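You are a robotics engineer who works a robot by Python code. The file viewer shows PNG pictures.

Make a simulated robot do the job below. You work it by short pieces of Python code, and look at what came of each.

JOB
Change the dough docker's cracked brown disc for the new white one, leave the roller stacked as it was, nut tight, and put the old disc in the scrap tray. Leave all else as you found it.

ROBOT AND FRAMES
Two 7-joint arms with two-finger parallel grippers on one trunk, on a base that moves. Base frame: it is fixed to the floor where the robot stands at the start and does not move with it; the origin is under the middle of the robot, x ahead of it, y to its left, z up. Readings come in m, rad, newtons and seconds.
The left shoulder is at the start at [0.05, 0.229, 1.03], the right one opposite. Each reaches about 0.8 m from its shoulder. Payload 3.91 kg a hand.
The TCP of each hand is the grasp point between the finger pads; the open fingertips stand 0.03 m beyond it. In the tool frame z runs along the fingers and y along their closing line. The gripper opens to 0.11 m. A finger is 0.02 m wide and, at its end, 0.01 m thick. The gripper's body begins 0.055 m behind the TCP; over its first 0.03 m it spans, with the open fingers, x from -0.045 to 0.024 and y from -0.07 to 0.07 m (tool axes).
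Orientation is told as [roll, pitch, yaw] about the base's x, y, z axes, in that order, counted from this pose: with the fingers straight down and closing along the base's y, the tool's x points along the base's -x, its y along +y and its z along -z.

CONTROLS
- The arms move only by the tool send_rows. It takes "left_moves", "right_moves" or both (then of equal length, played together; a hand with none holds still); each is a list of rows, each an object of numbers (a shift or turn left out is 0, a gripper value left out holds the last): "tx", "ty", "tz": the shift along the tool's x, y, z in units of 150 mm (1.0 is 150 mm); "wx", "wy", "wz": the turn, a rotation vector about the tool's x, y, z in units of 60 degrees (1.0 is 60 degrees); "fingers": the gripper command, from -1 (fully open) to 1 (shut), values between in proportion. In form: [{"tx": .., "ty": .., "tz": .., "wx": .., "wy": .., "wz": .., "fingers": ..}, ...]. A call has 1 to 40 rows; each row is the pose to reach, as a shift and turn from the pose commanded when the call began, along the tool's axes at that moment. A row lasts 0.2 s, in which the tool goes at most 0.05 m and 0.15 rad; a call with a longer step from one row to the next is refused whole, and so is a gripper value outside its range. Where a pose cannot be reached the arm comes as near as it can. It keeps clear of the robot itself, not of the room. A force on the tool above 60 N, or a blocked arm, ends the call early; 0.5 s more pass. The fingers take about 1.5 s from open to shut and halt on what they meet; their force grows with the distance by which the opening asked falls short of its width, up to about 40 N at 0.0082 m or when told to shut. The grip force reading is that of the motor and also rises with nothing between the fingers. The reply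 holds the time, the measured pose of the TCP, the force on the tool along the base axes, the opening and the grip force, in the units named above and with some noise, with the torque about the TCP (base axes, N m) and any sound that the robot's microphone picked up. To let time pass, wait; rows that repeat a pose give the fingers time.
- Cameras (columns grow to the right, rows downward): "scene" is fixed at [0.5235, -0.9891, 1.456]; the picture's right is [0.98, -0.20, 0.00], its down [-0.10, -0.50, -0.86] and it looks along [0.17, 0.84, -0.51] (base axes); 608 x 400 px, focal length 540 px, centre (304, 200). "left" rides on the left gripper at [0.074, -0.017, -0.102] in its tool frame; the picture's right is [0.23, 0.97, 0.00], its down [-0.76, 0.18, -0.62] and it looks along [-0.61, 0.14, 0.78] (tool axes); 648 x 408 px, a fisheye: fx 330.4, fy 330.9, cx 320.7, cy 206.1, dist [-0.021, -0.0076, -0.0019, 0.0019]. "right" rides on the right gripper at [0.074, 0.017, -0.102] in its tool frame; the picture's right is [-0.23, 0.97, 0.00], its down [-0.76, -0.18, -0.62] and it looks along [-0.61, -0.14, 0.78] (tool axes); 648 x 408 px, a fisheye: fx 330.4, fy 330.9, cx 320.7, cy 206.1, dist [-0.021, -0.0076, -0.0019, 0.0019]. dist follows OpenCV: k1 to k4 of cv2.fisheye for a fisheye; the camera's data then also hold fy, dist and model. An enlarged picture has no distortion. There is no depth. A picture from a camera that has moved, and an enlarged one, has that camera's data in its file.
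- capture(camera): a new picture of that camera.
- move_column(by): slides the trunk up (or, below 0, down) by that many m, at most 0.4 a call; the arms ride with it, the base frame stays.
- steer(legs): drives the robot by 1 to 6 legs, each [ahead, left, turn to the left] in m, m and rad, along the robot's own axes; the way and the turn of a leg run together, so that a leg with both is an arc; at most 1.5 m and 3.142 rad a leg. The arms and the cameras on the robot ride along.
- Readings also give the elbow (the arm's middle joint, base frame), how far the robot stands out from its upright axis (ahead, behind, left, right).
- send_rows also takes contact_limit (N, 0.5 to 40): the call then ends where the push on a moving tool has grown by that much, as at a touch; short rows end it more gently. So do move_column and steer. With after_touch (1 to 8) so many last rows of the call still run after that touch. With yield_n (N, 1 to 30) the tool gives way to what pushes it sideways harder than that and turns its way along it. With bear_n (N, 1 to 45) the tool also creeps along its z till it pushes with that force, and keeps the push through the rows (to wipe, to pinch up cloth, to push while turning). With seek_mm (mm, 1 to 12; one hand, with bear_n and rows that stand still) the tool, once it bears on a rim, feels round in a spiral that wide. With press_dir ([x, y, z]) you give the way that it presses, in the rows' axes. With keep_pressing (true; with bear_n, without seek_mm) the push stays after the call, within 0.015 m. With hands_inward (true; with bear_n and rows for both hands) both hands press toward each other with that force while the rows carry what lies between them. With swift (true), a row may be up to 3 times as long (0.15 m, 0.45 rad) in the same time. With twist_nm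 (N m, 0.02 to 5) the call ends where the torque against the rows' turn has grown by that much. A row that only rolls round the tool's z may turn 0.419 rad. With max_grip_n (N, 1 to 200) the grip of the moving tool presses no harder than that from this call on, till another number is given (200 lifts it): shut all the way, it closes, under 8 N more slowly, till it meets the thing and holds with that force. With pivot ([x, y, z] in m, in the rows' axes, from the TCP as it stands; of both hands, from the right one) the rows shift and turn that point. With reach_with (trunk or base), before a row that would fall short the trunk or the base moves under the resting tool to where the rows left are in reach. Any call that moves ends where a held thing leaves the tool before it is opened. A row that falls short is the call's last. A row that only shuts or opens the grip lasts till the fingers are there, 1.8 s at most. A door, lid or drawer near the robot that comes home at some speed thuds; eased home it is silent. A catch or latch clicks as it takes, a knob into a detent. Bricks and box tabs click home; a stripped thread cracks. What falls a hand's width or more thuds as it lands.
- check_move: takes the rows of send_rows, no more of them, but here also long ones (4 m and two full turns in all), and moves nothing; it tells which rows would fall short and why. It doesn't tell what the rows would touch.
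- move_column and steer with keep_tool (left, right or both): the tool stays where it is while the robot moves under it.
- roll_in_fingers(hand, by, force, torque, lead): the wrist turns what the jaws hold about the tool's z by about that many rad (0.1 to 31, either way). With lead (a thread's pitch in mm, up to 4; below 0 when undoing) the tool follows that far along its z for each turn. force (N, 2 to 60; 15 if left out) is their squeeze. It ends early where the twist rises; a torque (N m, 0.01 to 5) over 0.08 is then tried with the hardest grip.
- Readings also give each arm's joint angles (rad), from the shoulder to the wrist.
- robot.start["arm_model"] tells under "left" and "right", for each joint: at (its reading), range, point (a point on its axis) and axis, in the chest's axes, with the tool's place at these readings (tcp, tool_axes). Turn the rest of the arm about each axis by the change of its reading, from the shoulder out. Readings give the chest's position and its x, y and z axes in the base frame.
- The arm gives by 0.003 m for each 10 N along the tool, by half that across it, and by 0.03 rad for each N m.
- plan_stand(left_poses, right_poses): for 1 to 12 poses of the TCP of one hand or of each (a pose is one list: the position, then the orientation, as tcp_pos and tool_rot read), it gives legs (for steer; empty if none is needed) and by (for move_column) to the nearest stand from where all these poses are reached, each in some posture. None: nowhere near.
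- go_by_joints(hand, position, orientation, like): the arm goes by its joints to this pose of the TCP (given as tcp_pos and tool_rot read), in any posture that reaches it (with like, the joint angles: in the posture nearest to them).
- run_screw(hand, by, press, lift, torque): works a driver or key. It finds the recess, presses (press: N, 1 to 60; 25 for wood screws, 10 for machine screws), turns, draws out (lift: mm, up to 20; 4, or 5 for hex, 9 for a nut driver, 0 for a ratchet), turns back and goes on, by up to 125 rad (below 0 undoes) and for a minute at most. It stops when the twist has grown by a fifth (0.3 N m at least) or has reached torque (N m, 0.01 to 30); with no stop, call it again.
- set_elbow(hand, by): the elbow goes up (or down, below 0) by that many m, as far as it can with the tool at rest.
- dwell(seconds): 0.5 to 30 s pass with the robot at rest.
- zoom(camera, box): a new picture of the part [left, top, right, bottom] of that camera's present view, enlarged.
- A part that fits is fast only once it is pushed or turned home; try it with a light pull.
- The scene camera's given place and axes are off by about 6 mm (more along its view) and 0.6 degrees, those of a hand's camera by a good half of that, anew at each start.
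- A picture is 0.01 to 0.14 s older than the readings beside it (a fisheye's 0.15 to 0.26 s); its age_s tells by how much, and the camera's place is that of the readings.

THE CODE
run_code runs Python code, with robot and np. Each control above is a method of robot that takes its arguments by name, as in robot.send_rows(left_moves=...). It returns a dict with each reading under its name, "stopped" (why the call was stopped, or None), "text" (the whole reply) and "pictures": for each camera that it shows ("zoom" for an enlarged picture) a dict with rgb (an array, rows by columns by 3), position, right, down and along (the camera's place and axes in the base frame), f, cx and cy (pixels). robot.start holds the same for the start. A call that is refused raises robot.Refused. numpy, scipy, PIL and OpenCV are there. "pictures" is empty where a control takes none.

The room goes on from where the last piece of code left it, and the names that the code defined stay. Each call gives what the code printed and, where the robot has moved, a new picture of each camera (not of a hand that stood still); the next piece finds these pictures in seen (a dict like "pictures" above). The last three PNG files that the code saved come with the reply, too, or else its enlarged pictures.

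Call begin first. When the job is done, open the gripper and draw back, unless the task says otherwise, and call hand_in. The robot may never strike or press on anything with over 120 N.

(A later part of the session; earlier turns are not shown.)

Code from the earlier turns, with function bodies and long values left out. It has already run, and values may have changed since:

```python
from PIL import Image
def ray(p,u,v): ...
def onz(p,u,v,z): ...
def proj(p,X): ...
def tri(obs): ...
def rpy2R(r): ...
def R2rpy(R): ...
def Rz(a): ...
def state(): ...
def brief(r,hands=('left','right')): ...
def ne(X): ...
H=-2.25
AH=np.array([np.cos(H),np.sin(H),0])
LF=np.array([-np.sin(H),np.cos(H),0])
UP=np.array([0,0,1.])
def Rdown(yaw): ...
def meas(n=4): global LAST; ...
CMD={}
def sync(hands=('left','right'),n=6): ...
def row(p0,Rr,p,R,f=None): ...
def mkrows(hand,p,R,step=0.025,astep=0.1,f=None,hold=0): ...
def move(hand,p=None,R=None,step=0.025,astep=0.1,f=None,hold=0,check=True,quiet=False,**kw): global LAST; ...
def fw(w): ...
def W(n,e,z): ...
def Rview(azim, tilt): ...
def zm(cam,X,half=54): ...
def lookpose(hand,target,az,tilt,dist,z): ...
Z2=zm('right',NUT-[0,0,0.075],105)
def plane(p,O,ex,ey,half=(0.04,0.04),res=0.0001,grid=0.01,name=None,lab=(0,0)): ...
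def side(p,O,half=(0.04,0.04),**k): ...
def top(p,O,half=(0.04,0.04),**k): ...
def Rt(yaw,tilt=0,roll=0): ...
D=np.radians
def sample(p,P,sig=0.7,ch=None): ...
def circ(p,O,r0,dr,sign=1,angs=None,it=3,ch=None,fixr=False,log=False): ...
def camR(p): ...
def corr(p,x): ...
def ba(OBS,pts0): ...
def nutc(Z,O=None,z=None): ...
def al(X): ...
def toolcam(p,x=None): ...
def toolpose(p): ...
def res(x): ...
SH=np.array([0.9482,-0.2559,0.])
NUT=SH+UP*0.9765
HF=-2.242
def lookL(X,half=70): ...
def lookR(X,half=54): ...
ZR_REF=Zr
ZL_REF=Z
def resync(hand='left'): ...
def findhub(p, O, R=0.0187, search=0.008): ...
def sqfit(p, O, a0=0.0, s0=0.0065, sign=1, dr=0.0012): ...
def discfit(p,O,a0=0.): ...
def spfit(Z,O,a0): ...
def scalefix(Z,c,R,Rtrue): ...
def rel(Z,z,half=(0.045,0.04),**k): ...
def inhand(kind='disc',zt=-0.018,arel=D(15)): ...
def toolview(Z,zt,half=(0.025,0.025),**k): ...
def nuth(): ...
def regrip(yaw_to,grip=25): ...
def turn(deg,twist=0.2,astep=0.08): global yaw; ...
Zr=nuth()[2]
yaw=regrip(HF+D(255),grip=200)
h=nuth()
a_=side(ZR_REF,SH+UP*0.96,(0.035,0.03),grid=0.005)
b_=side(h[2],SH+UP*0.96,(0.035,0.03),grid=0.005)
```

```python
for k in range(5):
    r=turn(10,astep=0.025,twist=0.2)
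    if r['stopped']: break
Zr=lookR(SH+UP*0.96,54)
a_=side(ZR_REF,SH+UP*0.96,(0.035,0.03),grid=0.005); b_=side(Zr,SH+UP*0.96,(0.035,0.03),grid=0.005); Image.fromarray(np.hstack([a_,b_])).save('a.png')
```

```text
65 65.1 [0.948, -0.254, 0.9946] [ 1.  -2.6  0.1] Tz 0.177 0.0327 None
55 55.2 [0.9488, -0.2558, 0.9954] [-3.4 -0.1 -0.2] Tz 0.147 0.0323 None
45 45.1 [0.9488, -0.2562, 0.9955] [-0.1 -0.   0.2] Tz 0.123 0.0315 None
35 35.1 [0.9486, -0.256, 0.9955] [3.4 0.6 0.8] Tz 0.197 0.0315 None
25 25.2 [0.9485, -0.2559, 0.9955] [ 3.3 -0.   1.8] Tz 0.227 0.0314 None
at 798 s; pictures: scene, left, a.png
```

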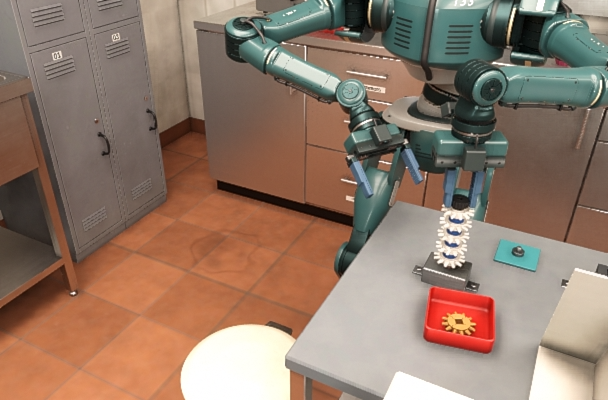

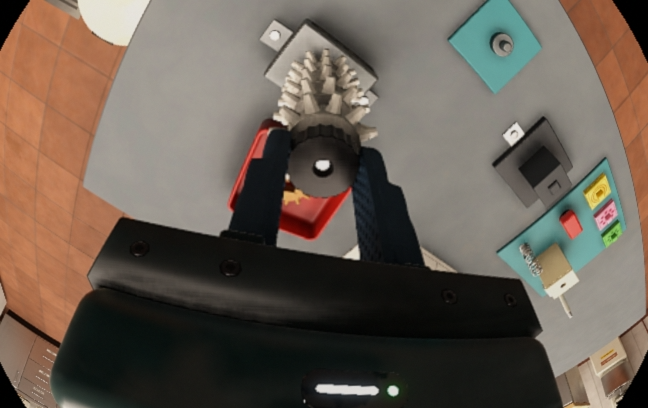

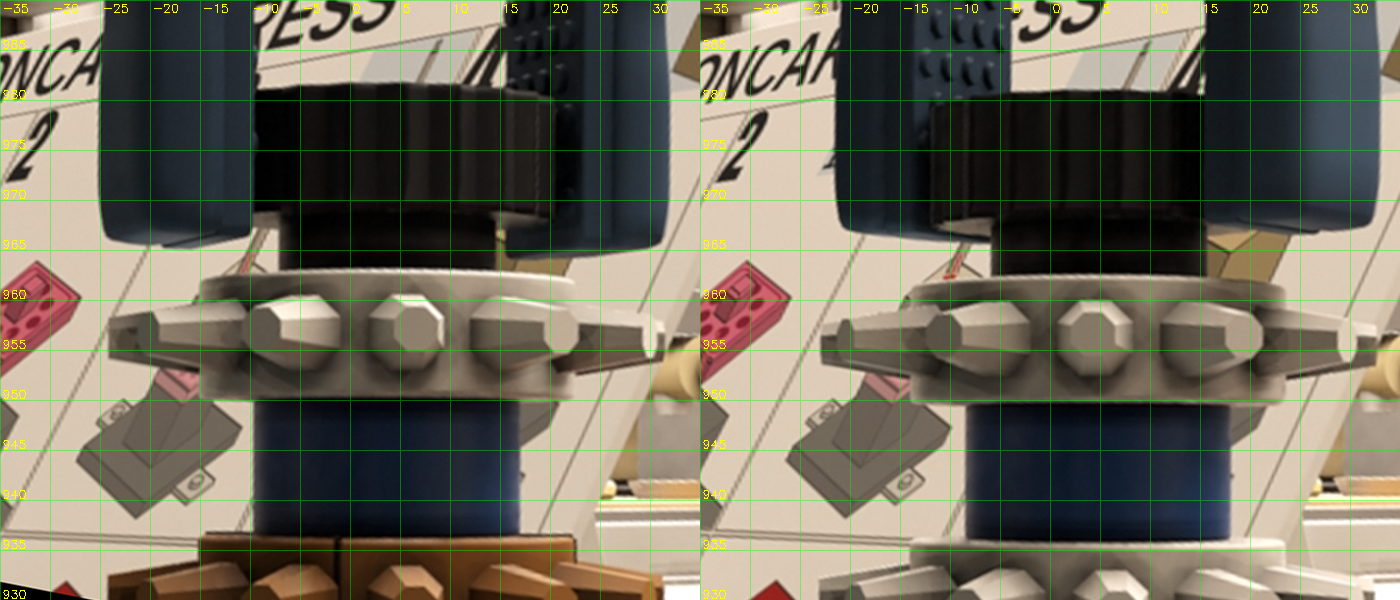

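```python
yaw=regrip(HF+D(115),grip=200)
for k in range(4):
    r=turn(10,astep=0.025,twist=0.35)
    if r['stopped'] or robot.dwell(seconds=0.5)['left_ft_torque'][2]>0.36: break
Zr=lookR(SH+UP*0.96,54)
a_=side(ZR_REF,SH+UP*0.96,(0.035,0.03),grid=0.005); b_=side(Zr,SH+UP*0.96,(0.035,0.03),grid=0.005); Image.fromarray(np.hstack([a_,b_])).save('a.png')
Z=lookL(NUT,60)
Image.fromarray(np.hstack([toolview(ZL_REF,0.0156,(0.01,0.01),res=0.00003,grid=0.002),toolview(Z,0.0172,(0.01,0.01),res=0.00003,grid=0.002)])).save('b.png')
```

```text
regrip w 0.0327 [0.9482, -0.2572, 0.9959] [-1.1792 -0.3223  0.96  ] [0.05, -0.03, 0.06]
105 105.3 [0.9482, -0.2572, 0.9959] [-2.8 -1.3  0.1] Tz 0.243 0.0327 None
95 95.3 [0.9482, -0.2572, 0.9959] [-2.8 -1.3 -0.2] Tz 0.257 0.0327 None
85 85.5 [0.9482, -0.2571, 0.9959] [-0.1 -0.3 -0. ] Tz 0.293 0.0327 None
75 75.3 [0.9482, -0.257, 0.9959] [2.9 0.3 0. ] Tz 0.257 0.0327 None
at 823 s; pictures: scene, left, a.png, b.png
```

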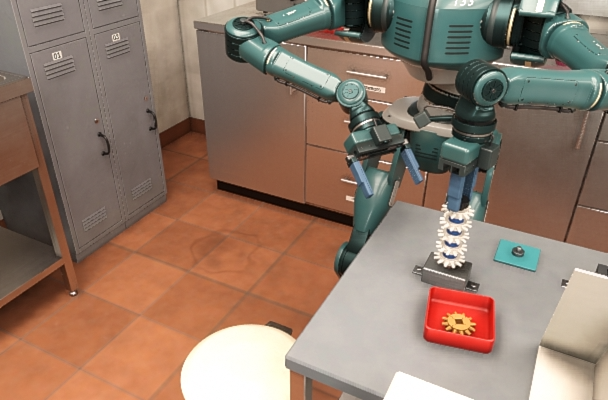

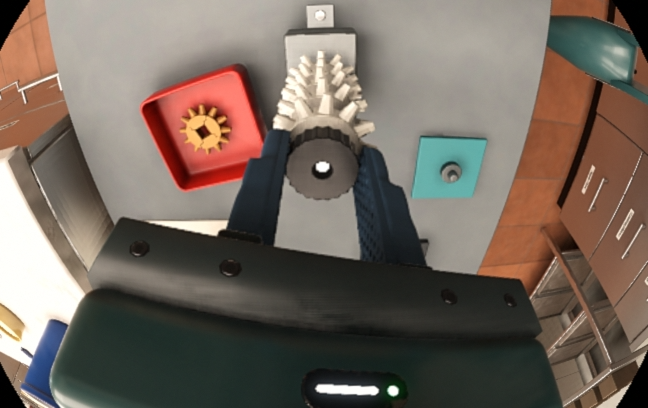

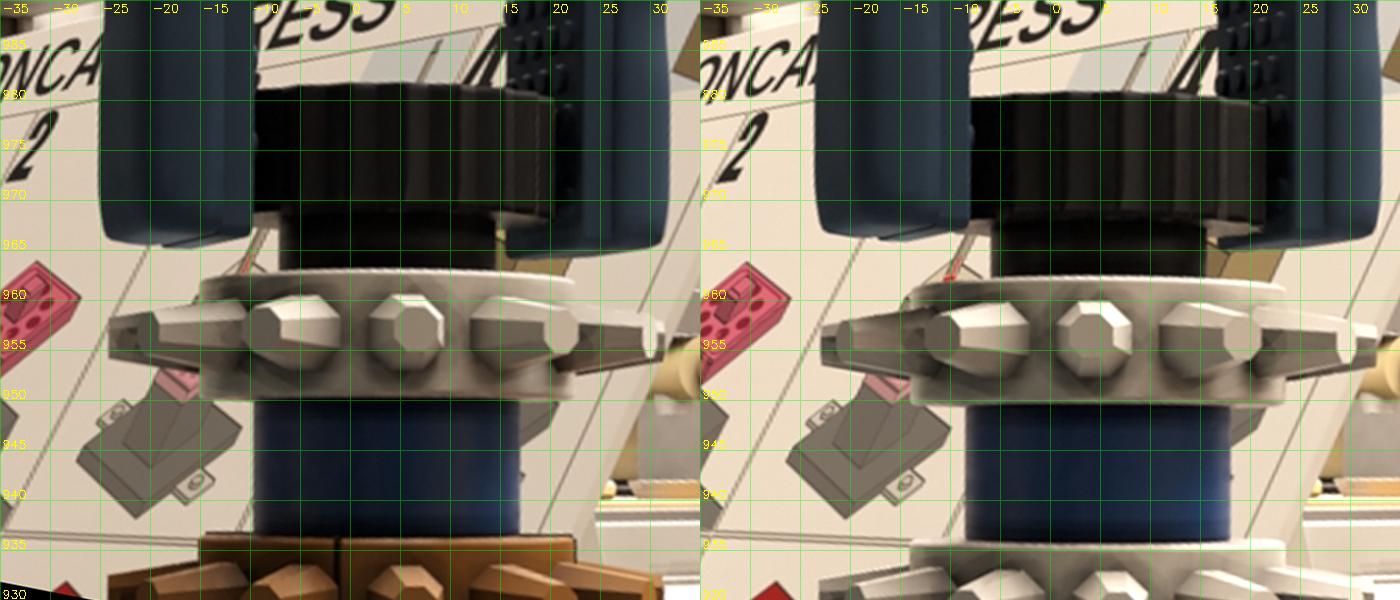

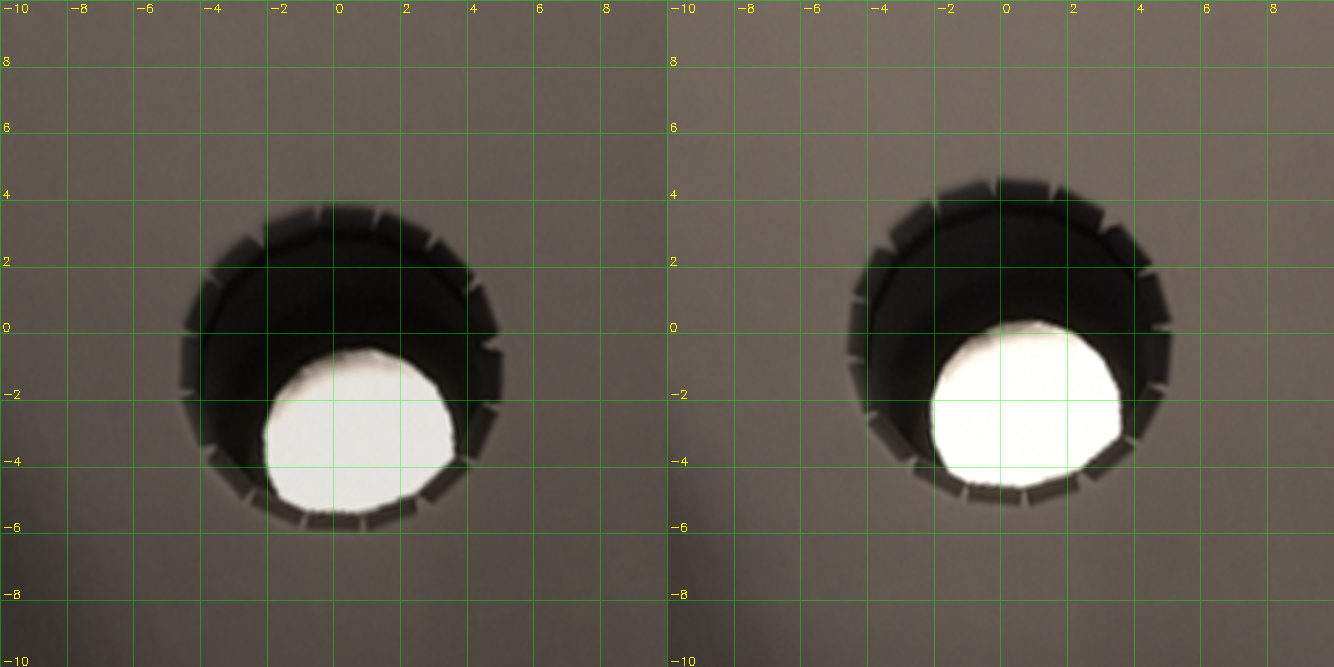

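```python
r=move('left',f=fw(0.06),hold=5,quiet=True)
r=move('left',CMD['left'][0]+UP*0.09,step=0.008,f=-1,quiet=True)
robot.dwell(seconds=10)
Zr=lookR(SH+UP*0.90,105)
Image.fromarray(np.hstack([side(Z2,SH+UP*0.895,(0.055,0.1),res=0.00022),side(Zr,SH+UP*0.895,(0.055,0.1),res=0.00022)])).save('a.png')
r=move('left',W(0.20,0.46,1.12),Rt(H),step=0.015)
r=move('right',W(-0.22,0.46,1.08),Rt(H),step=0.015)
Zs=robot.zoom(camera='scene',box=[370,170,608,370])['pictures']['zoom']; Image.fromarray(Zs['rgb']).save('b.png')
Zl=robot.zoom(camera='left',box=[150,20,600,330])['pictures']['zoom']; Image.fromarray(Zl['rgb']).save('c.png')
```

```text
t 840.8 stopped: None base [1.1322, 0.2697, -2.25] chest [1.1321, 0.2722, 1.1784]
left pos [1.0633, -0.1334, 1.1193] rot [-0.001, -0.003, -2.252] F [-0.8, 0.4, 0.2] T [-0.04, 0.0, 0.02] w 0.1096 ff 0.1
t 845.2 stopped: None base [1.1322, 0.2698, -2.25] chest [1.1321, 0.2721, 1.178]
right pos [0.7346, 0.1288, 1.08] rot [0.003, 0.002, -2.245] F [-0.1, 0.0, -0.6] T [0.02, -0.01, -0.01] w 0.1101 ff 0.0
at 845 s; pictures: scene, right, left, a.png, b.png, c.png
```

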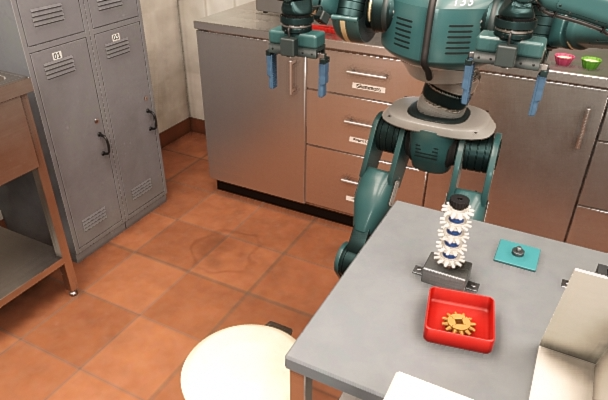

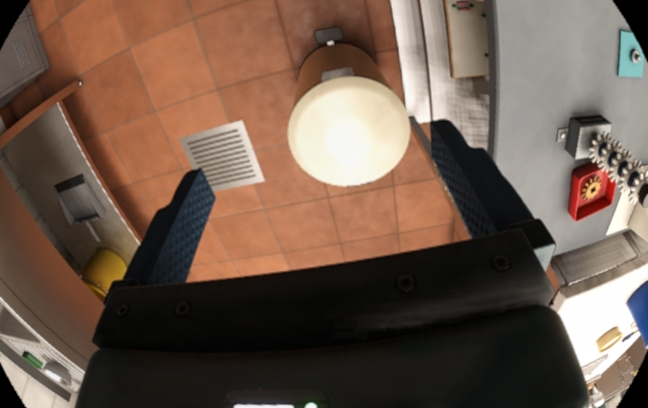

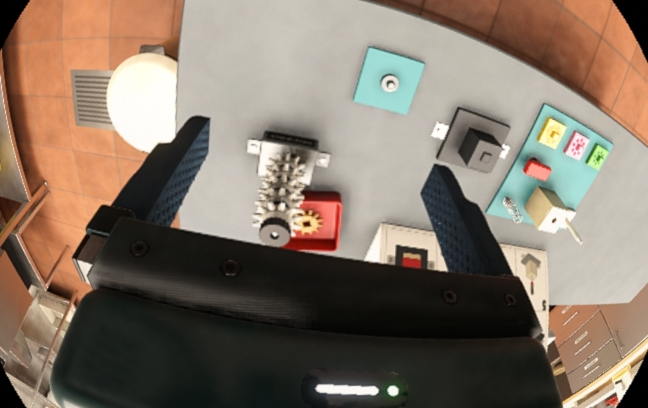

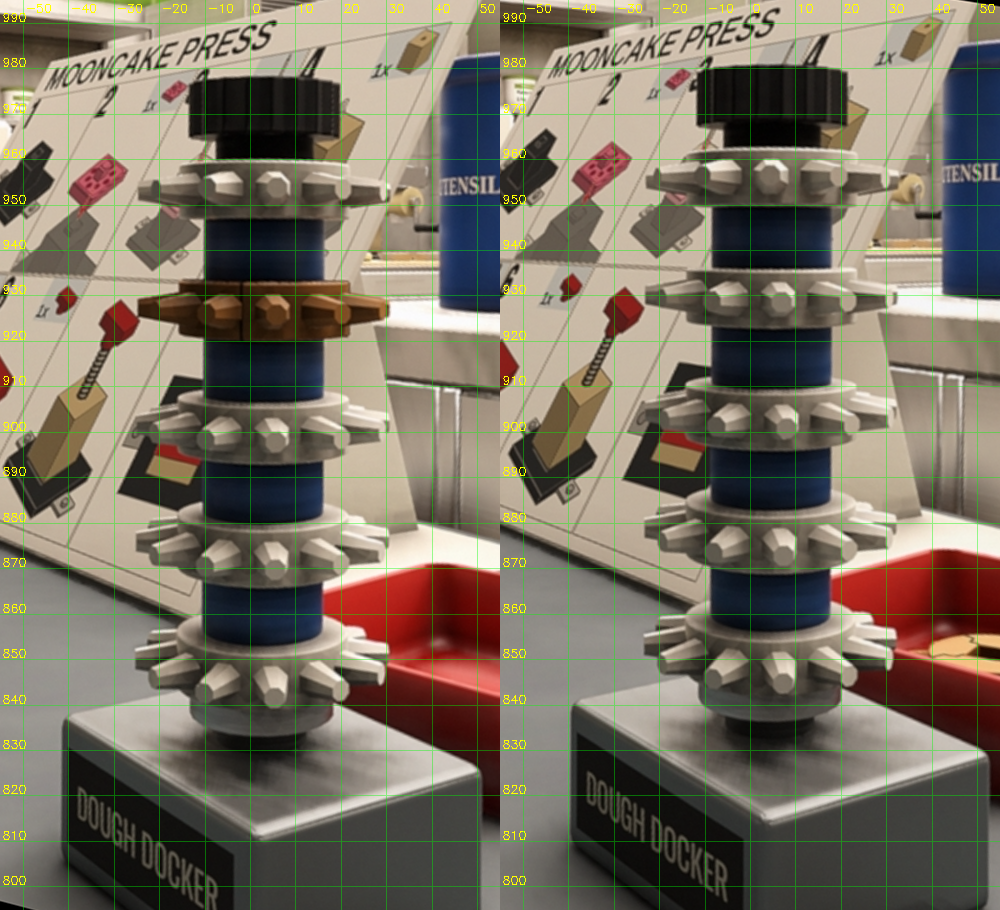

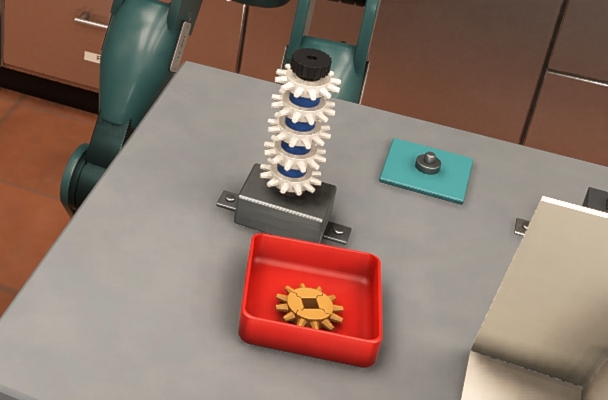

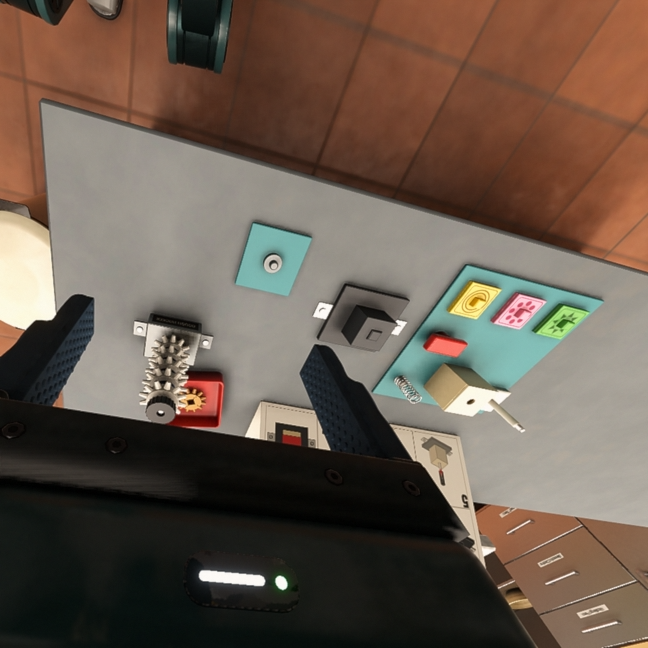

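Request:
hand_in()

```text
Handed in.
```

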